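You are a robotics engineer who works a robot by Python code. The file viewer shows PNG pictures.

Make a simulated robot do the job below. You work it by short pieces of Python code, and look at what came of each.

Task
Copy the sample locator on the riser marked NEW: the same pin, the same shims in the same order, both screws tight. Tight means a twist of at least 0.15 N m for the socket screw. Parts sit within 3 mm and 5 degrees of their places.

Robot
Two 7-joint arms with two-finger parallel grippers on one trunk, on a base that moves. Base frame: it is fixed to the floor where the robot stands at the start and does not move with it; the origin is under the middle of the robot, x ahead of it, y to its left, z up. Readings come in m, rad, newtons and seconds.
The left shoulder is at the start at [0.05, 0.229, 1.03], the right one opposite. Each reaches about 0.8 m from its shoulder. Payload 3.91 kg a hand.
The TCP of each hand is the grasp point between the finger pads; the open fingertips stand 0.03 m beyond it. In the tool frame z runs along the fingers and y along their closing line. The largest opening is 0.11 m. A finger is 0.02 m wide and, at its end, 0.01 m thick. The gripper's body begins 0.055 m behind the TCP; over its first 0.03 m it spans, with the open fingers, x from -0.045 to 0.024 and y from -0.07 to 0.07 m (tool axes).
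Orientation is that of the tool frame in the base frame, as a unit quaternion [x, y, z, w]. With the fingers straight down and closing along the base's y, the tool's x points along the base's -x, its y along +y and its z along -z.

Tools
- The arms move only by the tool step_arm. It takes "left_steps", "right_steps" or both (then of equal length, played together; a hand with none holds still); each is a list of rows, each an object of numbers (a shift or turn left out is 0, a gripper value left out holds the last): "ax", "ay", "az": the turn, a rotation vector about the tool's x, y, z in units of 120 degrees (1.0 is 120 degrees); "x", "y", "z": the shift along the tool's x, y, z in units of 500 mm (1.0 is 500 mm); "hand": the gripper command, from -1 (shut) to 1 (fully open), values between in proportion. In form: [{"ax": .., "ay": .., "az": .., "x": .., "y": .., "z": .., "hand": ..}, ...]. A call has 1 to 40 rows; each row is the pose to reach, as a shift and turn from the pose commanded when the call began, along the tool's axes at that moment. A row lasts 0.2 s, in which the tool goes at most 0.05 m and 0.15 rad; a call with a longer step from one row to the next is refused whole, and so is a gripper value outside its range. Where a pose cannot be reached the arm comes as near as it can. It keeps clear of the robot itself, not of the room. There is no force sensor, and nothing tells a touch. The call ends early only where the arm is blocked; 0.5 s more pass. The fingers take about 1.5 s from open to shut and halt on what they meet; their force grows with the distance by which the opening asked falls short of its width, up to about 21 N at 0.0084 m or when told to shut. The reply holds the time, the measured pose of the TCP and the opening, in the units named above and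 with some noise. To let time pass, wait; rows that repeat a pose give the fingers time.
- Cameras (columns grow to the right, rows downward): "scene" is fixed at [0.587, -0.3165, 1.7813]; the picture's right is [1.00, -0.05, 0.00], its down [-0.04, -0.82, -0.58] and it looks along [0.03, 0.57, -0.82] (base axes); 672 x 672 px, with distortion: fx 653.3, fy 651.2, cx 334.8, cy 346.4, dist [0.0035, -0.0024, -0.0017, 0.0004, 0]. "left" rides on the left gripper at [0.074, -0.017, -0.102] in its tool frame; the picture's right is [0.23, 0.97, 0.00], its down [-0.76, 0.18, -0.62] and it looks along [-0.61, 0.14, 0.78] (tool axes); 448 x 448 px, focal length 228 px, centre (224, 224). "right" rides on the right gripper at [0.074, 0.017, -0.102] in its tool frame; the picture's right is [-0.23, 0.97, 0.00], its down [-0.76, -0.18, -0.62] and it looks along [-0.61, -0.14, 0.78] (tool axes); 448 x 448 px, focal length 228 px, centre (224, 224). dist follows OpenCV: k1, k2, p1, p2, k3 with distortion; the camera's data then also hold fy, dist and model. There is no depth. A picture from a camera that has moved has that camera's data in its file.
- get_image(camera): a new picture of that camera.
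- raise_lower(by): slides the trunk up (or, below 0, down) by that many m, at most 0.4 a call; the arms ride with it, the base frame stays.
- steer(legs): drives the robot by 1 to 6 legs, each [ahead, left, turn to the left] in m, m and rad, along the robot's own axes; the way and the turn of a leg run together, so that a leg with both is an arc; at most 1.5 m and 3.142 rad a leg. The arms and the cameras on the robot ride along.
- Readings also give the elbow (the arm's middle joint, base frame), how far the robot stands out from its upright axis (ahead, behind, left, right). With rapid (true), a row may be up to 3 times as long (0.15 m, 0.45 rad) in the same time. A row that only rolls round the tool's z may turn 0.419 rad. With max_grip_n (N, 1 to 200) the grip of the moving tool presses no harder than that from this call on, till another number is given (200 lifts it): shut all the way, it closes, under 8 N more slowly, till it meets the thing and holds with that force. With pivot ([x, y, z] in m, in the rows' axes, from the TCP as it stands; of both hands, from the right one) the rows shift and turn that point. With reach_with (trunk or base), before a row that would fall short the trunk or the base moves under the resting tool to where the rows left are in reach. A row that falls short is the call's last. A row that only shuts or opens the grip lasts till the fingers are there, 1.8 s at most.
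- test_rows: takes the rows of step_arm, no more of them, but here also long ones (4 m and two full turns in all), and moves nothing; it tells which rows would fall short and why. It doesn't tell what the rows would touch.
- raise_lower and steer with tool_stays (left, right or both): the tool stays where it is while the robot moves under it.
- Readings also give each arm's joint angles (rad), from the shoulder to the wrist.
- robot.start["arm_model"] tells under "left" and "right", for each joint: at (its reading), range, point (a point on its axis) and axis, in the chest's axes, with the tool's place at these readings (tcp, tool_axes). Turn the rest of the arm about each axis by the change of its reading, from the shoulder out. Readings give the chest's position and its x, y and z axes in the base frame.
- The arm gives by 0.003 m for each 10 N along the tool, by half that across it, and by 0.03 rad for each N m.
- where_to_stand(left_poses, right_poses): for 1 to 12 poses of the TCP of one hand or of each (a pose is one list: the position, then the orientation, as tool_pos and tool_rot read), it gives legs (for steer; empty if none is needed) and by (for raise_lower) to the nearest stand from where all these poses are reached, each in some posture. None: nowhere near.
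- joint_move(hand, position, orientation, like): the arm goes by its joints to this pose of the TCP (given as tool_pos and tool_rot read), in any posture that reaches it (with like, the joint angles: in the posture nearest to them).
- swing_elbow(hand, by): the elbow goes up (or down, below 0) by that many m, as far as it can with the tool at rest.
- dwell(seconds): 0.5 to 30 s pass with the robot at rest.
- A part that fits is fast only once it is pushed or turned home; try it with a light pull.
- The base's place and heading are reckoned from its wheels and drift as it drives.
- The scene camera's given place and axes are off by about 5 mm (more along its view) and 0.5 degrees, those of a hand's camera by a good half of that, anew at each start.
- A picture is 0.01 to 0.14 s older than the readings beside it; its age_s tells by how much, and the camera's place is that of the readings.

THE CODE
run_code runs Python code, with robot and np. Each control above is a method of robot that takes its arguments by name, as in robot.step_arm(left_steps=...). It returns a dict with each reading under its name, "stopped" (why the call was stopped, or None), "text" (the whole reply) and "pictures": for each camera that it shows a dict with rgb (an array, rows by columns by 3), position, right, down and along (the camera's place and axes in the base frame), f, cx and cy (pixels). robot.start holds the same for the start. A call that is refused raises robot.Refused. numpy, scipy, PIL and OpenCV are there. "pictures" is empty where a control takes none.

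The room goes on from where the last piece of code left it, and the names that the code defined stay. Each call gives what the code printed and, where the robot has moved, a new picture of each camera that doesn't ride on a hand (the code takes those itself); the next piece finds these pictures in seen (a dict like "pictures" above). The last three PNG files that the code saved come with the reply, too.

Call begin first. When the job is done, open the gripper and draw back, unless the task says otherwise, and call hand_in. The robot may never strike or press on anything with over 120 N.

Request:
begin()

```text
The code runs in /workdir/runs/start0.
clock: 0.0
left_tool_pos: [0.4064, 0.4145, 1.128]
left_tool_rot: [0.0, 1.0, 0.0, 0.0]
left_grip_width: 0.11
left_joint angles: [-0.271, 2.281, 0.546, 1.388, 2.229, -1.836, 0.204]
left_elbow: [0.1243, 0.4607, 1.2267]
right_tool_pos: [0.4105, -0.0696, 1.2009]
right_tool_rot: [0.0, 1.0, 0.001, 0.0]
right_grip_width: 0.1102
right_joint angles: [2.386, 0.262, -1.627, 1.148, -0.874, 2.011, -2.115]
right_elbow: [0.2595, -0.2901, 1.2507]
trunk travel left (down, up): [-0.25, 0.253]
robot x, y, heading: [-0.002, -0.0034, 0.004]
stands out: [0.457, 0.295, 0.527, 0.354]
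chest position: [0.0004, 0.0, 1.0299]
chest axes: [[1.0, 0.0, 0.0], [0.0, 1.0, 0.0], [0.0, 0.0, 1.0]]
at 0 s; pictures: scene
```

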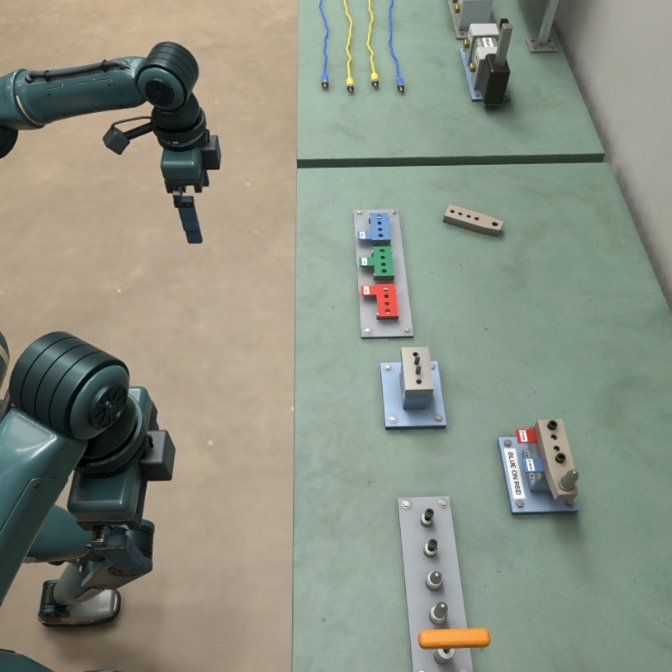

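```python
import json
from PIL import Image
s=robot.start
for k,v in s.items():
    if k not in('pictures',): print(k, v if k!='text' else '')
p=s['pictures']['scene']
print({k:v for k,v in p.items() if k!='rgb'})
im=Image.fromarray(p['rgb'])
im.crop((330,180,630,480)).resize((1200,1200),Image.LANCZOS).save('a.png')
im.crop((350,400,622,672)).resize((1200,1200),Image.LANCZOS).save('b.png')
```

```text
stopped None
text 
clock 0.0
left_tool_pos [0.4064, 0.4145, 1.128]
left_tool_rot [0.0, 1.0, 0.0, 0.0]
left_grip_width 0.11
left_joint angles [-0.271, 2.281, 0.546, 1.388, 2.229, -1.836, 0.204]
left_elbow [0.1243, 0.4607, 1.2267]
right_tool_pos [0.4105, -0.0696, 1.2009]
right_tool_rot [0.0, 1.0, 0.001, 0.0]
right_grip_width 0.1102
right_joint angles [2.386, 0.262, -1.627, 1.148, -0.874, 2.011, -2.115]
right_elbow [0.2595, -0.2901, 1.2507]
trunk travel left (down, up) [-0.25, 0.253]
robot x, y, heading [-0.002, -0.0034, 0.004]
stands out [0.457, 0.295, 0.527, 0.354]
chest position [0.0004, 0.0, 1.0299]
chest axes [[1.0, 0.0, 0.0], [0.0, 1.0, 0.0], [0.0, 0.0, 1.0]]
arm_model {'left': {'at': [-0.27105, 2.28149, 0.54699, 1.38789, 2.22931, -1.83678, 0.20438], 'range': [[-1.15192, 2.96706], [-0.40143, 2.56563], [-2.56563, 2.56563], [0.03491, 2.51327], [-2.86234, 2.86234], [-2.00713, 2.00713], [-3.00197, 3.00197]], 'point': [[0.05, 0.1646, 0.0], [0.05, 0.229, 0.0], [0.0662, 0.2995, 0.0585], [0.1227, 0.4572, 0.1979], [0.2135, 0.4545, 0.2349], [0.4062, 0.4146, 0.2885], [0.4062, 0.4146, 0.2335]], 'axis': [[0.0, -1.0, 0.0], [0.9635, 0.0, -0.2678], [-0.1747, -0.7579, -0.6285], [0.3278, 0.5571, -0.763], [-0.9448, 0.1958, -0.2629], [-0.2029, -0.9792, -0.0001], [-0.0001, -0.0001, 1.0]], 'slides': [False, False, False, False, False, False, False], 'tcp': [0.4062, 0.4146, 0.0985], 'tool_axes':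 [[-1.0, -0.0001, -0.0001], [-0.0001, 1.0, 0.0001], [0.0001, 0.0001, -1.0]]}, 'right': {'at': [2.38656, 0.2611, -1.62577, 1.1486, -0.87476, 2.00992, -2.11551], 'range': [[-1.15192, 2.96706], [-0.40143, 2.56563], [-2.56563, 2.56563], [0.03491, 2.51327], [-2.86234, 2.86234], [-2.00713, 2.00713], [-3.00197, 3.00197]], 'point': [[0.05, -0.1646, 0.0], [0.05, -0.229, 0.0], [0.1116, -0.253, 0.0654], [0.2596, -0.2897, 0.2211], [0.3149, -0.2281, 0.2735], [0.4106, -0.0701, 0.3603], [0.4106, -0.0701, 0.3053]], 'axis': [[0.0, -1.0, 0.0], [0.7283, 0.0, -0.6853], [0.662, -0.2582, 0.7036], [-0.7175, 0.0532, 0.6946], [0.469, 0.7741, 0.4252], [-0.8553, 0.5182, 0.0], [0.0, 0.0, -1.0]], 'slides': [False, False, False, False, False, False, False], 'tcp': [0.4106, -0.0701, 0.1703], 'tool_axes': [[-1.0, 0.0001, 0.0], [0.0001, 1.0, 0.0], [0.0, 0.0, -1.0]]}}
{'position': array([ 0.587 , -0.3165,  1.7813]), 'right': array([ 0.9989, -0.0465,  0.    ]), 'down': array([-0.038 , -0.8169, -0.5756]), 'along': array([ 0.0268,  0.575 , -0.8177]), 'f': 653.3, 'cx': 334.8, 'cy': 346.4, 'fy': 651.2, 'dist': array([ 0.0035, -0.0024, -0.0017,  0.0004,  0.    ]), 'model': 'radial', 'age_s': 0.018}
at 0 s; pictures: a.png, b.png
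```

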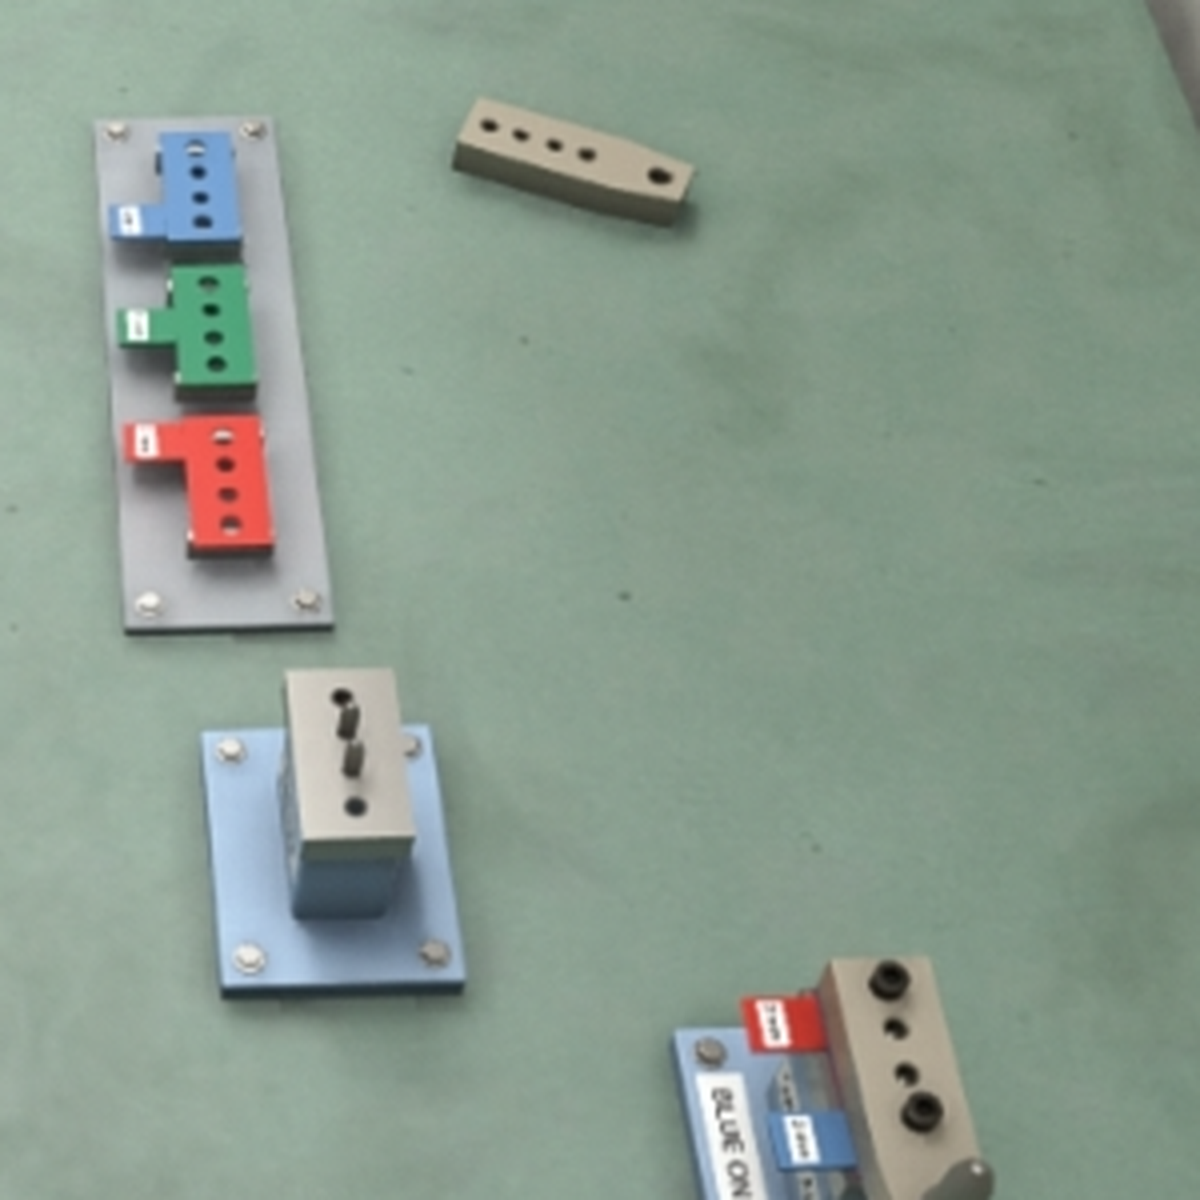

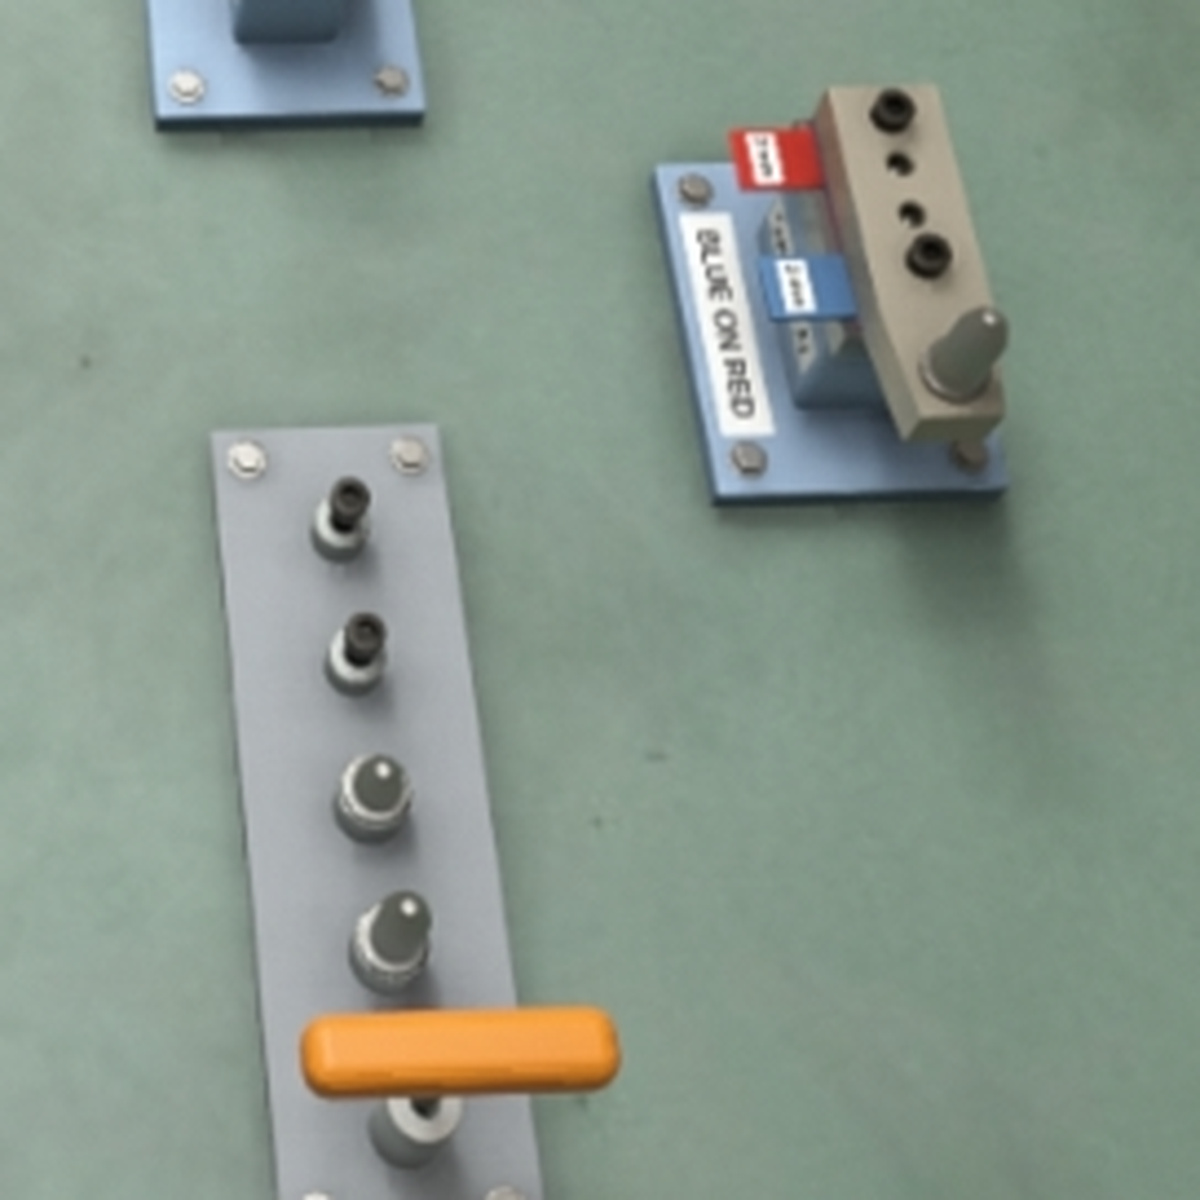

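```python
import cv2, time
from scipy.spatial.transform import Rotation as Rot
np.set_printoptions(precision=4,suppress=True,linewidth=150)
def Kd(p):
    K=np.array([[p['f'],0,p['cx']],[0,p.get('fy',p['f']),p['cy']],[0,0,1.]])
    return K,np.array(p.get('dist',np.zeros(5)),float)
def Rc(p): 
    M=np.array([p['right'],p['down'],p['along']]).T
    u,_,vt=np.linalg.svd(M); return u@vt
def ray(p,uv):
    K,d=Kd(p)
    n=cv2.undistortPoints(np.array([[uv]],float),K,d)[0,0]
    v=Rc(p)@np.array([n[0],n[1],1]); return np.array(p['position']),v/np.linalg.norm(v)
def onz(p,uv,z):
    o,v=ray(p,uv); return o+v*(z-o[2])/v[2]
def proj(p,X):
    K,d=Kd(p); X=np.atleast_2d(X).astype(float)
    c=(X-p['position'])@Rc(p)
    return cv2.projectPoints(c,np.zeros(3),np.zeros(3),K,d)[0][:,0]
def tri(obs):
    A=np.zeros((3,3));b=np.zeros(3)
    for p,uv in obs:
        o,v=ray(p,uv);M=np.eye(3)-np.outer(v,v);A+=M;b+=M@o
    X=np.linalg.solve(A,b)
    return X,[np.round(proj(p,X)[0]-uv,1) for p,uv in obs]
S0=robot.start['pictures']['scene']
r=robot.get_image(camera='right'); print(r.keys()); print(r['text'])
pr=r['pictures']['right']; print({k:v for k,v in pr.items() if k!='rgb'})
pl=robot.get_image(camera='left')['pictures']['left']
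Image.fromarray(pr['rgb']).resize((896,896),Image.LANCZOS).save('a.png')
Image.fromarray(pl['rgb']).resize((896,896),Image.LANCZOS).save('b.png')
for z in (0.7,0.8,0.9):
  print(z,[onz(S0,uv,z) for uv in [(295,400),(415,400),(540,480),(380,270),(470,220),(430,580)]])
```

```text
dict_keys(['stopped', 'text', 'taken', 'pictures'])
taken
{'position': array([ 0.3374, -0.0526,  1.3029]), 'right': array([ 0.2266,  0.974 , -0.0021]), 'down': array([ 0.7614, -0.1757,  0.6241]), 'along': array([ 0.6074, -0.143 , -0.7813]), 'f': 227.6, 'cx': 224.0, 'cy': 224.0, 'age_s': 0.034}
0.7 [array([0.5405, 0.3216, 0.7   ]), array([0.7698, 0.3109, 0.7   ]), array([0.9713, 0.1371, 0.7   ]), array([0.7316, 0.6456, 0.7   ]), array([0.9554, 0.7915, 0.7   ]), array([ 0.7545, -0.0265,  0.7   ])]
0.8 [array([0.5448, 0.2626, 0.8   ]), array([0.7529, 0.2529, 0.8   ]), array([0.9358, 0.0951, 0.8   ]), array([0.7182, 0.5566, 0.8   ]), array([0.9213, 0.689 , 0.8   ]), array([ 0.739 , -0.0533,  0.8   ])]
0.9 [array([0.5491, 0.2036, 0.9   ]), array([0.736 , 0.1949, 0.9   ]), array([0.9003, 0.0532, 0.9   ]), array([0.7048, 0.4676, 0.9   ]), array([0.8873, 0.5866, 0.9   ]), array([ 0.7235, -0.0801,  0.9   ])]
at 0 s; pictures: a.png, b.png
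```

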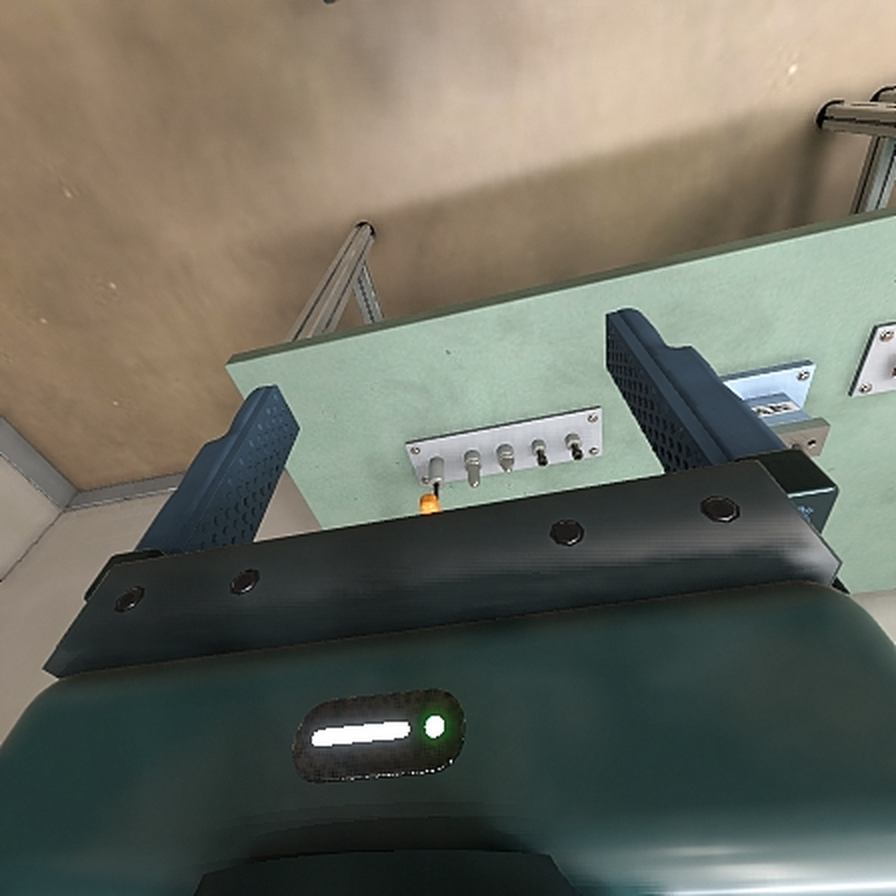

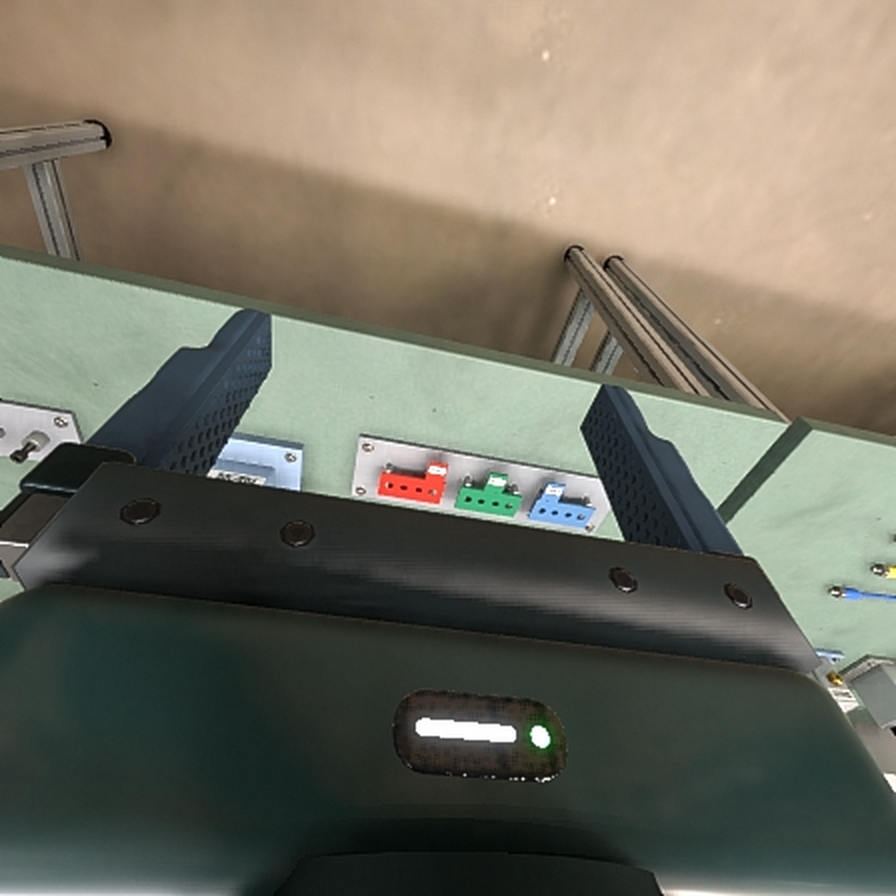

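```python
print(tri([(S0,(405.7,504.2)),(pr,(593/2,418/2))]))
print(tri([(S0,(367.2,331)),(pl,(368/2,447/2))]))
print(tri([(S0,(406.5,330)),(pl,(360/2,490/2))]))
print(tri([(S0,(387.5,367.5)),(pl,(291/2,457/2)),(pr,(803/2,375/2))]))
print(robot.test_rows.__doc__)
print(dir(robot))
```

```text
(array([0.7136, 0.0566, 0.8129]), [array([-0.3,  1.8]), array([1.1, 0.3])])
(array([0.6752, 0.3849, 0.8209]), [array([-2. ,  2.6]), array([1.1, 2.3])])
(array([0.7472, 0.3837, 0.8201]), [array([-1.9,  2.8]), array([1.1, 2.2])])
(array([0.7029, 0.3001, 0.8241]), [array([-2.8,  3.4]), array([1.7, 0.7]), array([0.8, 2.1])])
None
['Refused', '__class__', '__delattr__', '__dict__', '__dir__', '__doc__', '__eq__', '__firstlineno__', '__format__', '__ge__', '__getattr__', '__getattribute__', '__getstate__', '__gt__', '__hash__', '__init__', '__init_subclass__', '__le__', '__lt__', '__module__', '__ne__', '__new__', '__reduce__', '__reduce_ex__', '__repr__', '__setattr__', '__sizeof__', '__static_attributes__', '__str__', '__subclasshook__', '__weakref__', '_answer', '_n', 'start']
at 0 s; pictures: none, as the robot has not moved
```

```python
for p,uv in [(pr,(365,230)),(pr,(825,115)),(pr,(880,95)),(pl,(105,135)),(pl,(573,252)),(pl,(612,262))]:
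    print(onz(p,np.array(uv)/2,0.02))
print('edge',onz(pr,(228/2,362/2),0.81),onz(pl,(790/2,420/2),0.81))
for n,uv,z in [('blk a',(452,211),.83),('blk nose',(495,224),.83),('red',(387,300),.85),('blue',(380,226),.85),('new',(417,368),.89),('sample',(556,443),.91),('key',(455,638),.95),('s1',(429,513),.86),('pin',(442,606),.88)]:
    print(n,onz(S0,uv,z))
q=[0,1,0,0]
print(robot.where_to_stand(left_poses=[[0.9,0.66,0.85]+q,[0.72,0.55,0.86]+q,[0.74,0.21,0.92]+q],right_poses=[[0.74,0.21,1.05]+q,[0.74,-0.13,0.95]+q,[0.74,0.21,0.92]+q])['text'])
print(robot.where_to_stand(left_poses=[[0.72,0.55,0.86]+q,[0.74,0.21,0.92]+q],right_poses=[[0.74,0.21,1.05]+q,[0.74,-0.13,0.95]+q,[0.74,0.21,0.92]+q])['text'])
Image.fromarray(S0['rgb']).crop((0,400,272,672)).resize((1000,1000),Image.LANCZOS).save('a.png')
for uv in [(120,605),(45,615),(100,590)]: print(onz(S0,uv,0.05))
```

```text
[ 0.5768 -0.3335  0.02  ]
[0.5838 0.7672 0.02  ]
[0.5723 0.8763 0.02  ]
[ 0.5851 -0.3186  0.02  ]
[0.5801 0.7799 0.02  ]
[0.5802 0.8869 0.02  ]
edge [ 0.5317 -0.3712  0.81  ] [0.531  0.8397 0.81  ]
blk a [0.8781 0.6865 0.83  ]
blk nose [0.9603 0.6443 0.83  ]
red [0.718  0.4382 0.85  ]
blue [0.7216 0.6294 0.85  ]
new [0.748  0.2608 0.89  ]
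sample [0.9335 0.1059 0.91  ]
key [ 0.7366 -0.1619  0.95  ]
s1 [0.7408 0.0263 0.86  ]
pin [ 0.738  -0.1089  0.88  ]
legs: [[0.375, 0.3, 0.0]]
by: 0.0
legs: [[0.3, 0.225, 0.0]]
by: 0.0
[0.0624 0.1222 0.05  ]
[-0.1224  0.1065  0.05  ]
[0.0059 0.1618 0.05  ]
at 0 s; pictures: scene, a.png
```

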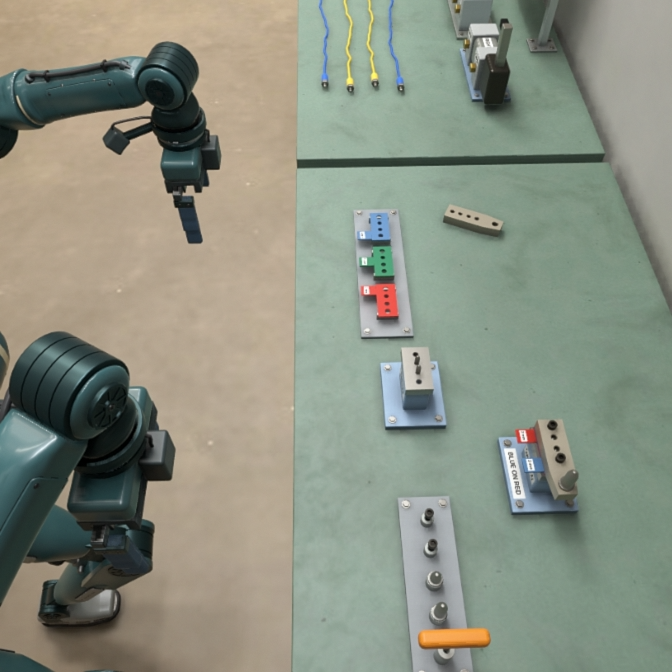

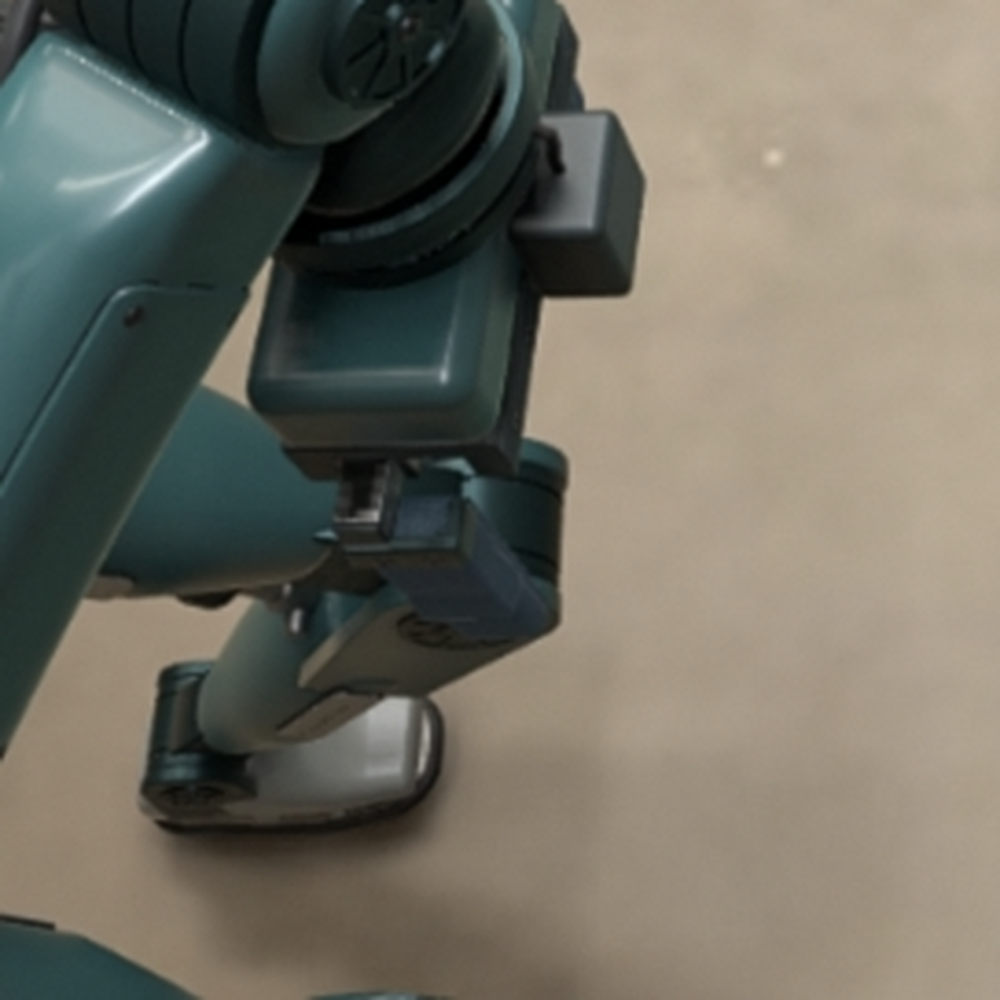

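```python
r=robot.steer(legs=[[0.0,0.25,0.0],[0.3,0,0]])
print(r['text'])
print(r.keys())
```

```text
clock: 4.3
left_tool_pos: [0.706, 0.6651, 1.1281]
left_tool_rot: [-0.002, 1.0, 0.0, -0.001]
left_grip_width: 0.11
left_joint angles: [-0.272, 2.283, 0.546, 1.388, 2.231, -1.838, 0.204]
left_elbow: [0.4196, 0.7057, 1.2254]
right_tool_pos: [0.7117, 0.179, 1.1993]
right_tool_rot: [-0.001, 1.0, 0.0, -0.001]
right_grip_width: 0.1102
right_joint angles: [2.386, 0.26, -1.627, 1.147, -0.874, 2.011, -2.115]
right_elbow: [0.5602, -0.0408, 1.2512]
trunk travel left (down, up): [-0.25, 0.253]
robot x, y, heading: [0.2978, 0.2469, 0.006]
stands out: [0.459, 0.295, 0.527, 0.354]
chest position: [0.3002, 0.2484, 1.03]
chest axes: [[1.0, 0.0028, -0.0015], [-0.0028, 1.0, 0.0001], [0.0015, -0.0001, 1.0]]
dict_keys(['stopped', 'text', 'clock', 'left_tool_pos', 'left_tool_rot', 'left_grip_width', 'left_joint angles', 'left_elbow', 'right_tool_pos', 'right_tool_rot', 'right_grip_width', 'right_joint angles', 'right_elbow', 'trunk travel left (down, up)', 'robot x, y, heading', 'stands out', 'chest position', 'chest axes', 'pictures'])
at 4 s; pictures: scene
```

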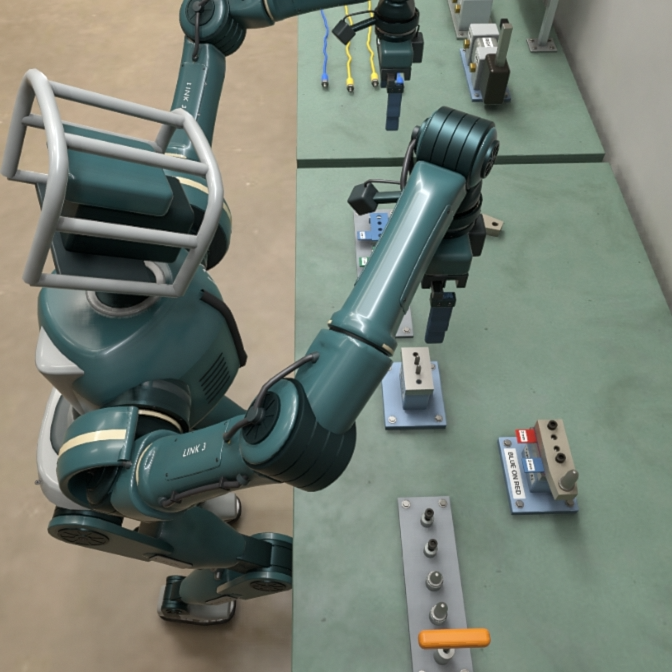

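```python
ST={}
def upd(r):
    global ST
    if 'left_tool_pos' in r: ST=r
    if r.get('stopped'): print('STOPPED:',r['stopped'])
    return r
upd(r)
def pose(h,r=None):
    r=r or ST
    return np.array(r[h+'_tool_pos']),Rot.from_quat(r[h+'_tool_rot'])
R0=Rot.from_quat([0,1,0,0])
def Rd(yaw=0,pitch=0,roll=0):
    # yaw about base z (deg); pitch: fingers lean toward tool -x (forward); 
    return Rot.from_euler('z',yaw,degrees=True)*R0*Rot.from_euler('y',-pitch,degrees=True)*Rot.from_euler('x',roll,degrees=True)
def g2h(w): return float(np.clip(w/0.055-1,-1,1))
def mkrows(dp,rv,step=0.03,astep=0.12,w=None,n=None):
    n=n or max(1,int(np.ceil(max(np.linalg.norm(dp)/step,np.linalg.norm(rv)/astep))))
    rows=[]
    for i in range(1,n+1):
        a=dp*i/n/0.5;b=rv*i/n/np.radians(120)
        d=dict(x=float(a[0]),y=float(a[1]),z=float(a[2]),ax=float(b[0]),ay=float(b[1]),az=float(b[2]))
        if w is not None: d['hand']=g2h(w)
        rows.append(d)
    return rows
def delta(h,P,R):
    p,q=pose(h)
    if R is None: R=q
    if P is None: P=p
    return q.inv().apply(np.array(P)-p),(q.inv()*R).as_rotvec()
def test(h,P,R=None):
    dp,rv=delta(h,P,R)
    return robot.test_rows(**{h+'_steps':mkrows(dp,rv,0.05,0.15)[:40]})['text']
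def show(h):
    p,q=pose(h); e=(q*R0.inv()).as_euler('ZYX',degrees=True)
    print(h,p,'ypr',np.round(e,2),'w',ST[h+'_grip_width'],'j',np.round(ST[h+'_joint angles'],2),'elb',ST[h+'_elbow'],'t',ST['clock'])
def move(h,P=None,R=None,step=0.03,astep=0.12,w=None,quiet=False,**kw):
    dp,rv=delta(h,P,R)
    rows=mkrows(dp,rv,step,astep,w)
    assert len(rows)<=40,len(rows)
    r=upd(robot.step_arm(**{h+'_steps':rows},**kw))
    if not quiet: show(h)
    ex=[l for l in r['text'].split('\n') if not any(l.startswith(k) for k in ('clock','left_','right_','trunk','robot x','stands','chest'))]
    if ex: print(ex)
    return r
def rel(h,d=(0,0,0),rot=(0,0,0),step=0.01,astep=0.1,w=None,quiet=False,**kw):
    # d, rot in base axes (rot deg), relative to the commanded pose
    p,q=pose(h)
    rows=mkrows(q.inv().apply(np.array(d,float)),q.inv().apply(np.radians(rot)),step,astep,w)
    r=upd(robot.step_arm(**{h+'_steps':rows},**kw))
    if not quiet: show(h)
    return r
def grip(h,w,**kw):
    r=upd(robot.step_arm(**{h+'_steps':[{'hand':g2h(w)}]},**kw)); show(h); return r
PICS={}
def snap(c,name=None,fn=None,box=None,sc=2):
    p=robot.get_image(camera=c)['pictures'][c]
    p['st']=ST
    if name: PICS[name]=p
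    if fn: save(p,fn,box,sc)
    return p
def save(p,fn,box=None,sc=2):
    im=Image.fromarray(p['rgb'])
    if box: im=im.crop(box)
    im.resize((int(im.width*sc),int(im.height*sc)),Image.BICUBIC).save(fn)
for i in range(5):
    upd(robot.dwell(seconds=0.5)); show('left');show('right')
print(test('right',[0.85,0.08,1.03],Rd(0,0)))
```

```text
left [0.7035 0.6644 1.1287] ypr [0.23 0.   0.  ] w 0.11 j [-0.27  2.28  0.55  1.39  2.23 -1.84  0.2 ] elb [0.4205, 0.7058, 1.2339] t 4.8
right [0.7097 0.1793 1.2002] ypr [0.11 0.   0.  ] w 0.1102 j [ 2.39  0.26 -1.63  1.15 -0.87  2.01 -2.12] elb [0.5576, -0.0377, 1.2476] t 4.8
left [0.704  0.6644 1.1286] ypr [0.23 0.   0.  ] w 0.11 j [-0.27  2.28  0.55  1.39  2.23 -1.84  0.2 ] elb [0.4205, 0.7058, 1.2339] t 5.3
right [0.7102 0.1792 1.2002] ypr [0.11 0.   0.  ] w 0.1102 j [ 2.39  0.26 -1.63  1.15 -0.87  2.01 -2.12] elb [0.5604, -0.0418, 1.2506] t 5.3
left [0.704  0.6644 1.1286] ypr [0.23 0.   0.  ] w 0.11 j [-0.27  2.28  0.55  1.39  2.23 -1.84  0.2 ] elb [0.4205, 0.7058, 1.2339] t 5.8
right [0.7102 0.1792 1.2002] ypr [0.11 0.   0.  ] w 0.1102 j [ 2.39  0.26 -1.63  1.15 -0.87  2.01 -2.12] elb [0.5604, -0.0418, 1.2506] t 5.8
left [0.704  0.6644 1.1286] ypr [0.23 0.   0.  ] w 0.11 j [-0.27  2.28  0.55  1.39  2.23 -1.84  0.2 ] elb [0.4205, 0.7058, 1.2339] t 6.3
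right [0.7102 0.1792 1.2002] ypr [0.11 0.   0.  ] w 0.1102 j [ 2.39  0.26 -1.63  1.15 -0.87  2.01 -2.12] elb [0.5604, -0.0418, 1.2506] t 6.3
left [0.704  0.6644 1.1286] ypr [0.23 0.   0.  ] w 0.11 j [-0.27  2.28  0.55  1.39  2.23 -1.84  0.2 ] elb [0.4205, 0.7058, 1.2339] t 6.8
right [0.7102 0.1792 1.2002] ypr [0.11 0.   0.  ] w 0.1102 j [ 2.39  0.26 -1.63  1.15 -0.87  2.01 -2.12] elb [0.5604, -0.0418, 1.2506] t 6.8
every row is in reach
at 7 s; pictures: scene
```

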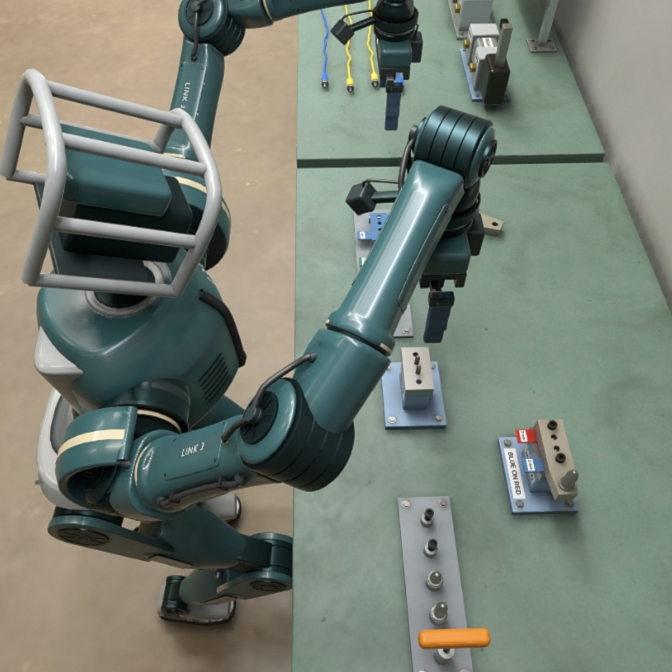

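```python
move('right',[0.87,0.08,1.15],Rd(0,0))
move('right',[0.87,0.08,1.02],Rd(0,0))
p=snap('right','s1','a.png')
```

```text
right [0.8699 0.0806 1.1516] ypr [0.23 0.23 0.34] w 0.1102 j [ 2.19  0.   -2.21  0.26 -0.81  2.02 -2.91] elb [0.6079, 0.034, 1.1981] t 9.1
["right joints allow a turn about the tool's z of: [5.934, 0.0]"]
right [0.8684 0.0796 1.0198] ypr [-0.11 -0.11 -0.11] w 0.1102 j [ 2.16  0.32 -2.13  1.02 -0.93  1.6  -2.59] elb [0.6058, -0.063, 1.1876] t 10.5
["right joints allow a turn about the tool's z of: [5.76, -0.349]"]
at 10 s; pictures: scene, a.png
```

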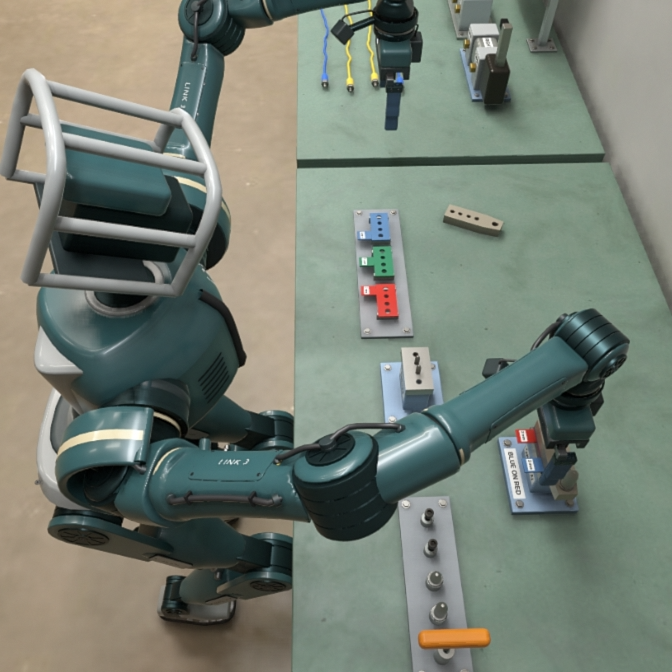

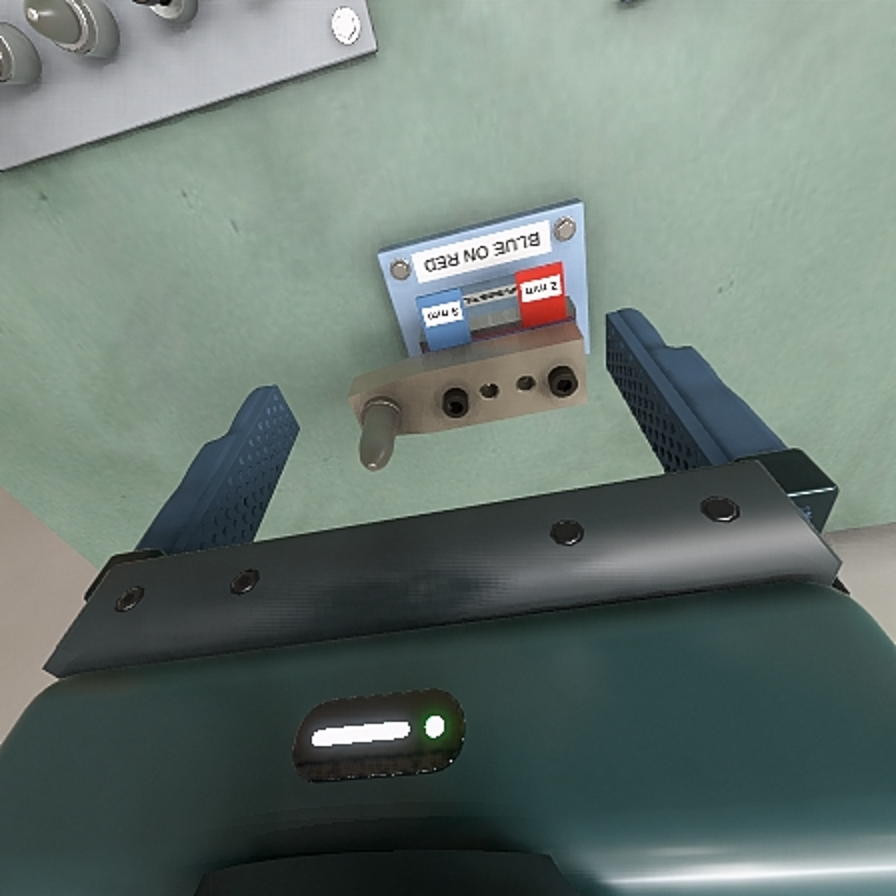

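```python
move('right',[0.84,0.09,0.98],Rd(0,25))
p=snap('right','s2','a.png',(100,60,380,280),4)
move('right',[0.90,0.04,1.02],Rd(0,0))
p=snap('right','s3','b.png',(130,90,410,310),4)
save(PICS['s1'],'c.png',(100,60,380,280),4)
```

```text
right [0.8406 0.0904 0.9797] ypr [  0.3  -25.29  -0.3 ] w 0.1102 j [ 2.31  0.55 -2.2   1.7  -1.35  1.09 -2.13] elb [0.5594, -0.1245, 1.2038] t 11.9
["right joints allow a turn about the tool's z of: [5.236, -0.873]"]
right [0.9004 0.0373 1.0189] ypr [-0.11  0.46  0.34] w 0.1102 j [ 2.07  0.3  -2.09  0.76 -0.99  1.69 -2.77] elb [0.6183, -0.0548, 1.1628] t 13.3
["right joints allow a turn about the tool's z of: [5.76, -0.175]"]
at 13 s; pictures: scene, a.png, b.png, c.png
```

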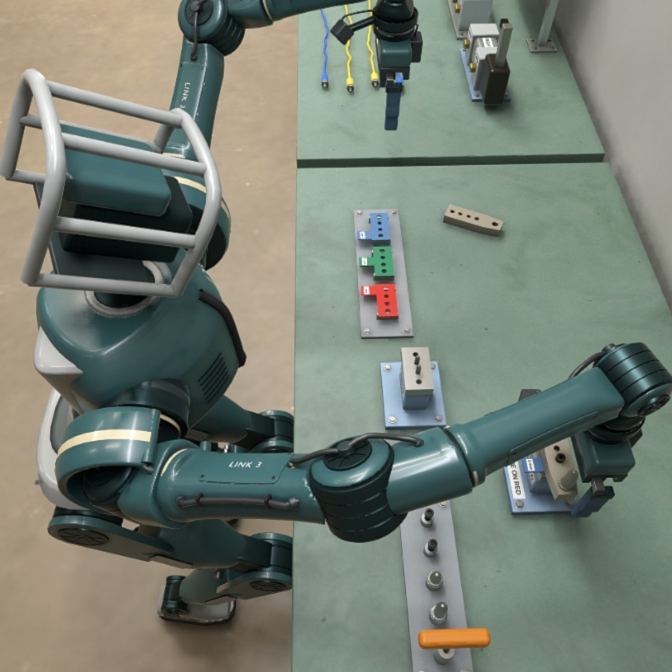

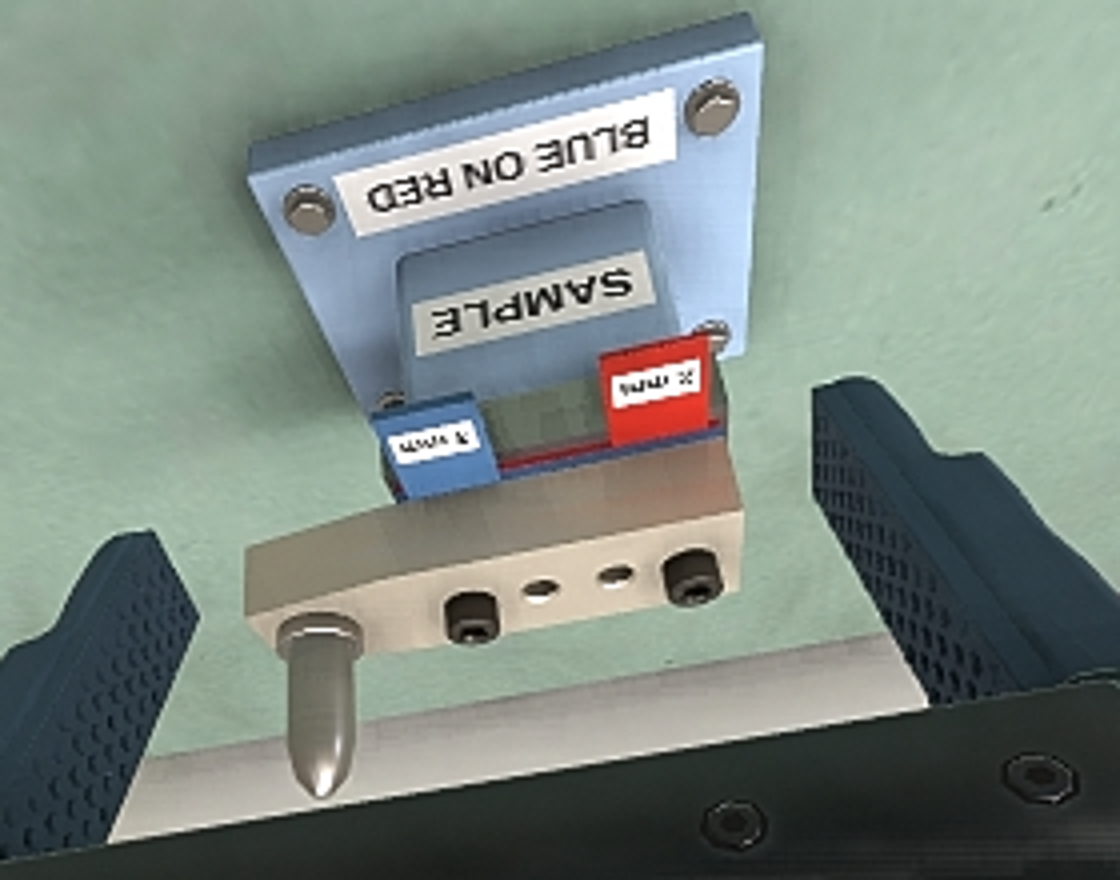

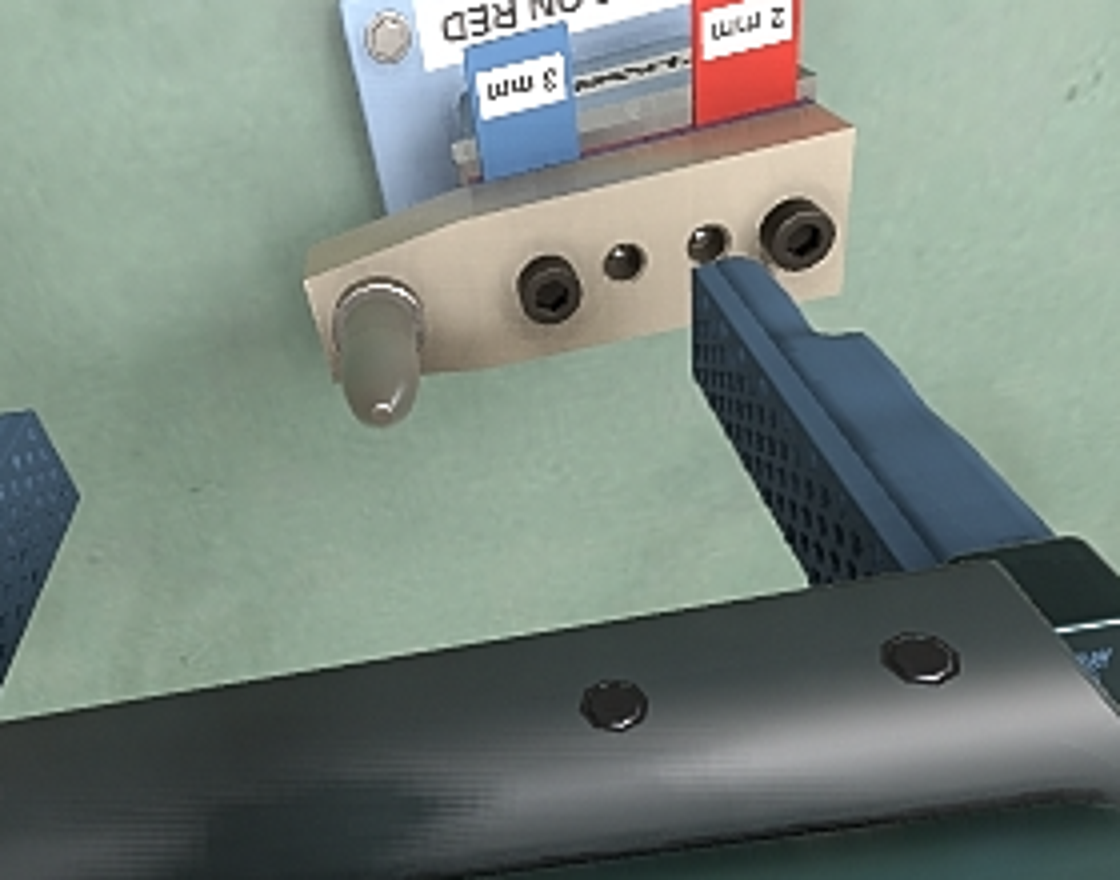

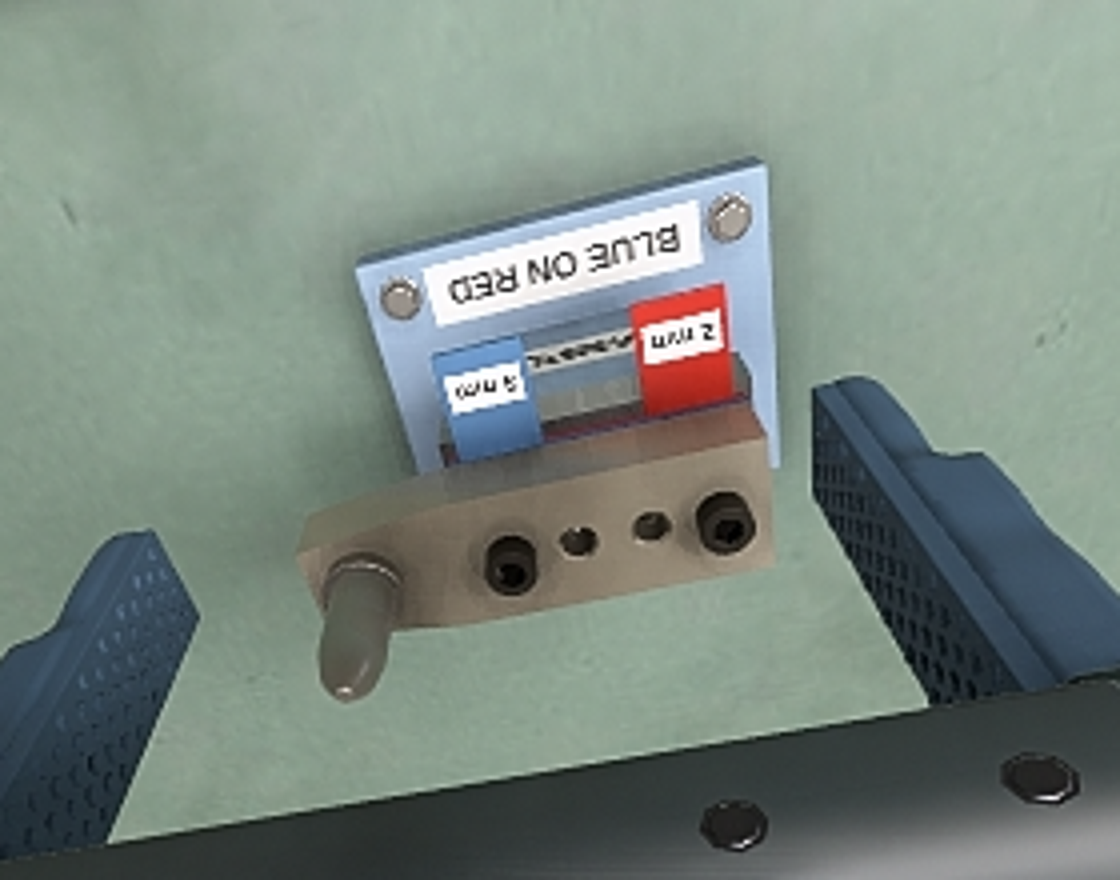

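```python
def U(uv,box,sc): return (uv[0]/sc+box[0]-0.5,uv[1]/sc+box[1]-0.5)
def U0(uv,box,sc): return (uv[0]/sc+box[0],uv[1]/sc+box[1])
b1=(100,60);b3=(130,90)
def T3(a,b,c):
    return tri([(PICS['s2'],U0(a,b1,4)),(PICS['s3'],U0(b,b3,4)),(PICS['s1'],U0(c,b1,4))])
print('tip',T3((322,795),(383,410),(346,692)))
print('d1',T3((540,591),(624,262),(579,542)))
print('d2',T3((616,576),(708,243),(652,526)))
print('s1 top',T3((472,631),(550,296),(511,574)))
print('s2 top',T3((694,591),(801,238),(728,531)))
print('corner',T3((743,510),(855,127),(767,433)))
print('corner nose',T3((246,614),(305,279),(298,553)))
print('bolt',T3((310,213),(389,39),(400,299)))
move('right',[0.76,-0.04,1.05],Rd(0,0))
p=snap('right','r1','a.png')
move('right',[0.68,-0.04,0.98],Rd(0,20))
p=snap('right','r2','b.png')
```

```text
tip (array([0.9115, 0.0352, 0.9752]), [array([-1.,  0.]), array([ 0.5, -0.1]), array([0.6, 0.2])])
d1 (array([0.9115, 0.0884, 0.9344]), [array([-0.8, -0.2]), array([ 0.5, -0.3]), array([0.3, 0.4])])
d2 (array([0.9114, 0.106 , 0.9341]), [array([-0.8, -0.3]), array([ 0.6, -0.5]), array([0.3, 0.6])])
s1 top (array([0.9123, 0.0715, 0.9411]), [array([-0.9, -0.1]), array([ 0.5, -0.2]), array([0.4, 0.3])])
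s2 top (array([0.9118, 0.1223, 0.9413]), [array([-0.7, -0.2]), array([ 0.7, -0.2]), array([0.1, 0.3])])
corner (array([0.894 , 0.1338, 0.9343]), [array([-0.8, -0.4]), array([ 0.4, -1.2]), array([0.5, 1.2])])
corner nose (array([0.8998, 0.0213, 0.9331]), [array([-1.3, -0.1]), array([ 0.6, -0.2]), array([0.7, 0.4])])
bolt (array([0.8746, 0.0469, 0.8374]), [array([-1.2, -0.2]), array([ 0.2, -0.5]), array([0.8, 0.6])])
right [ 0.7615 -0.0385  1.0485] ypr [-0.23 -0.46 -0.34] w 0.1102 j [ 2.44  0.81 -2.15  1.56 -1.03  1.68 -2.53] elb [0.5074, -0.1922, 1.1951] t 14.9
["right joints allow a turn about the tool's z of: [5.585, -0.524]"]
right [ 0.6782 -0.0404  0.9811] ypr [  0.16 -19.92   0.44] w 0.1102 j [ 2.53  1.26 -2.14  2.25 -1.41  1.48 -2.21] elb [0.4209, -0.2681, 1.119] t 16.1
["right joints allow a turn about the tool's z of: [5.236, -0.698]"]
at 16 s; pictures: scene, a.png, b.png
```

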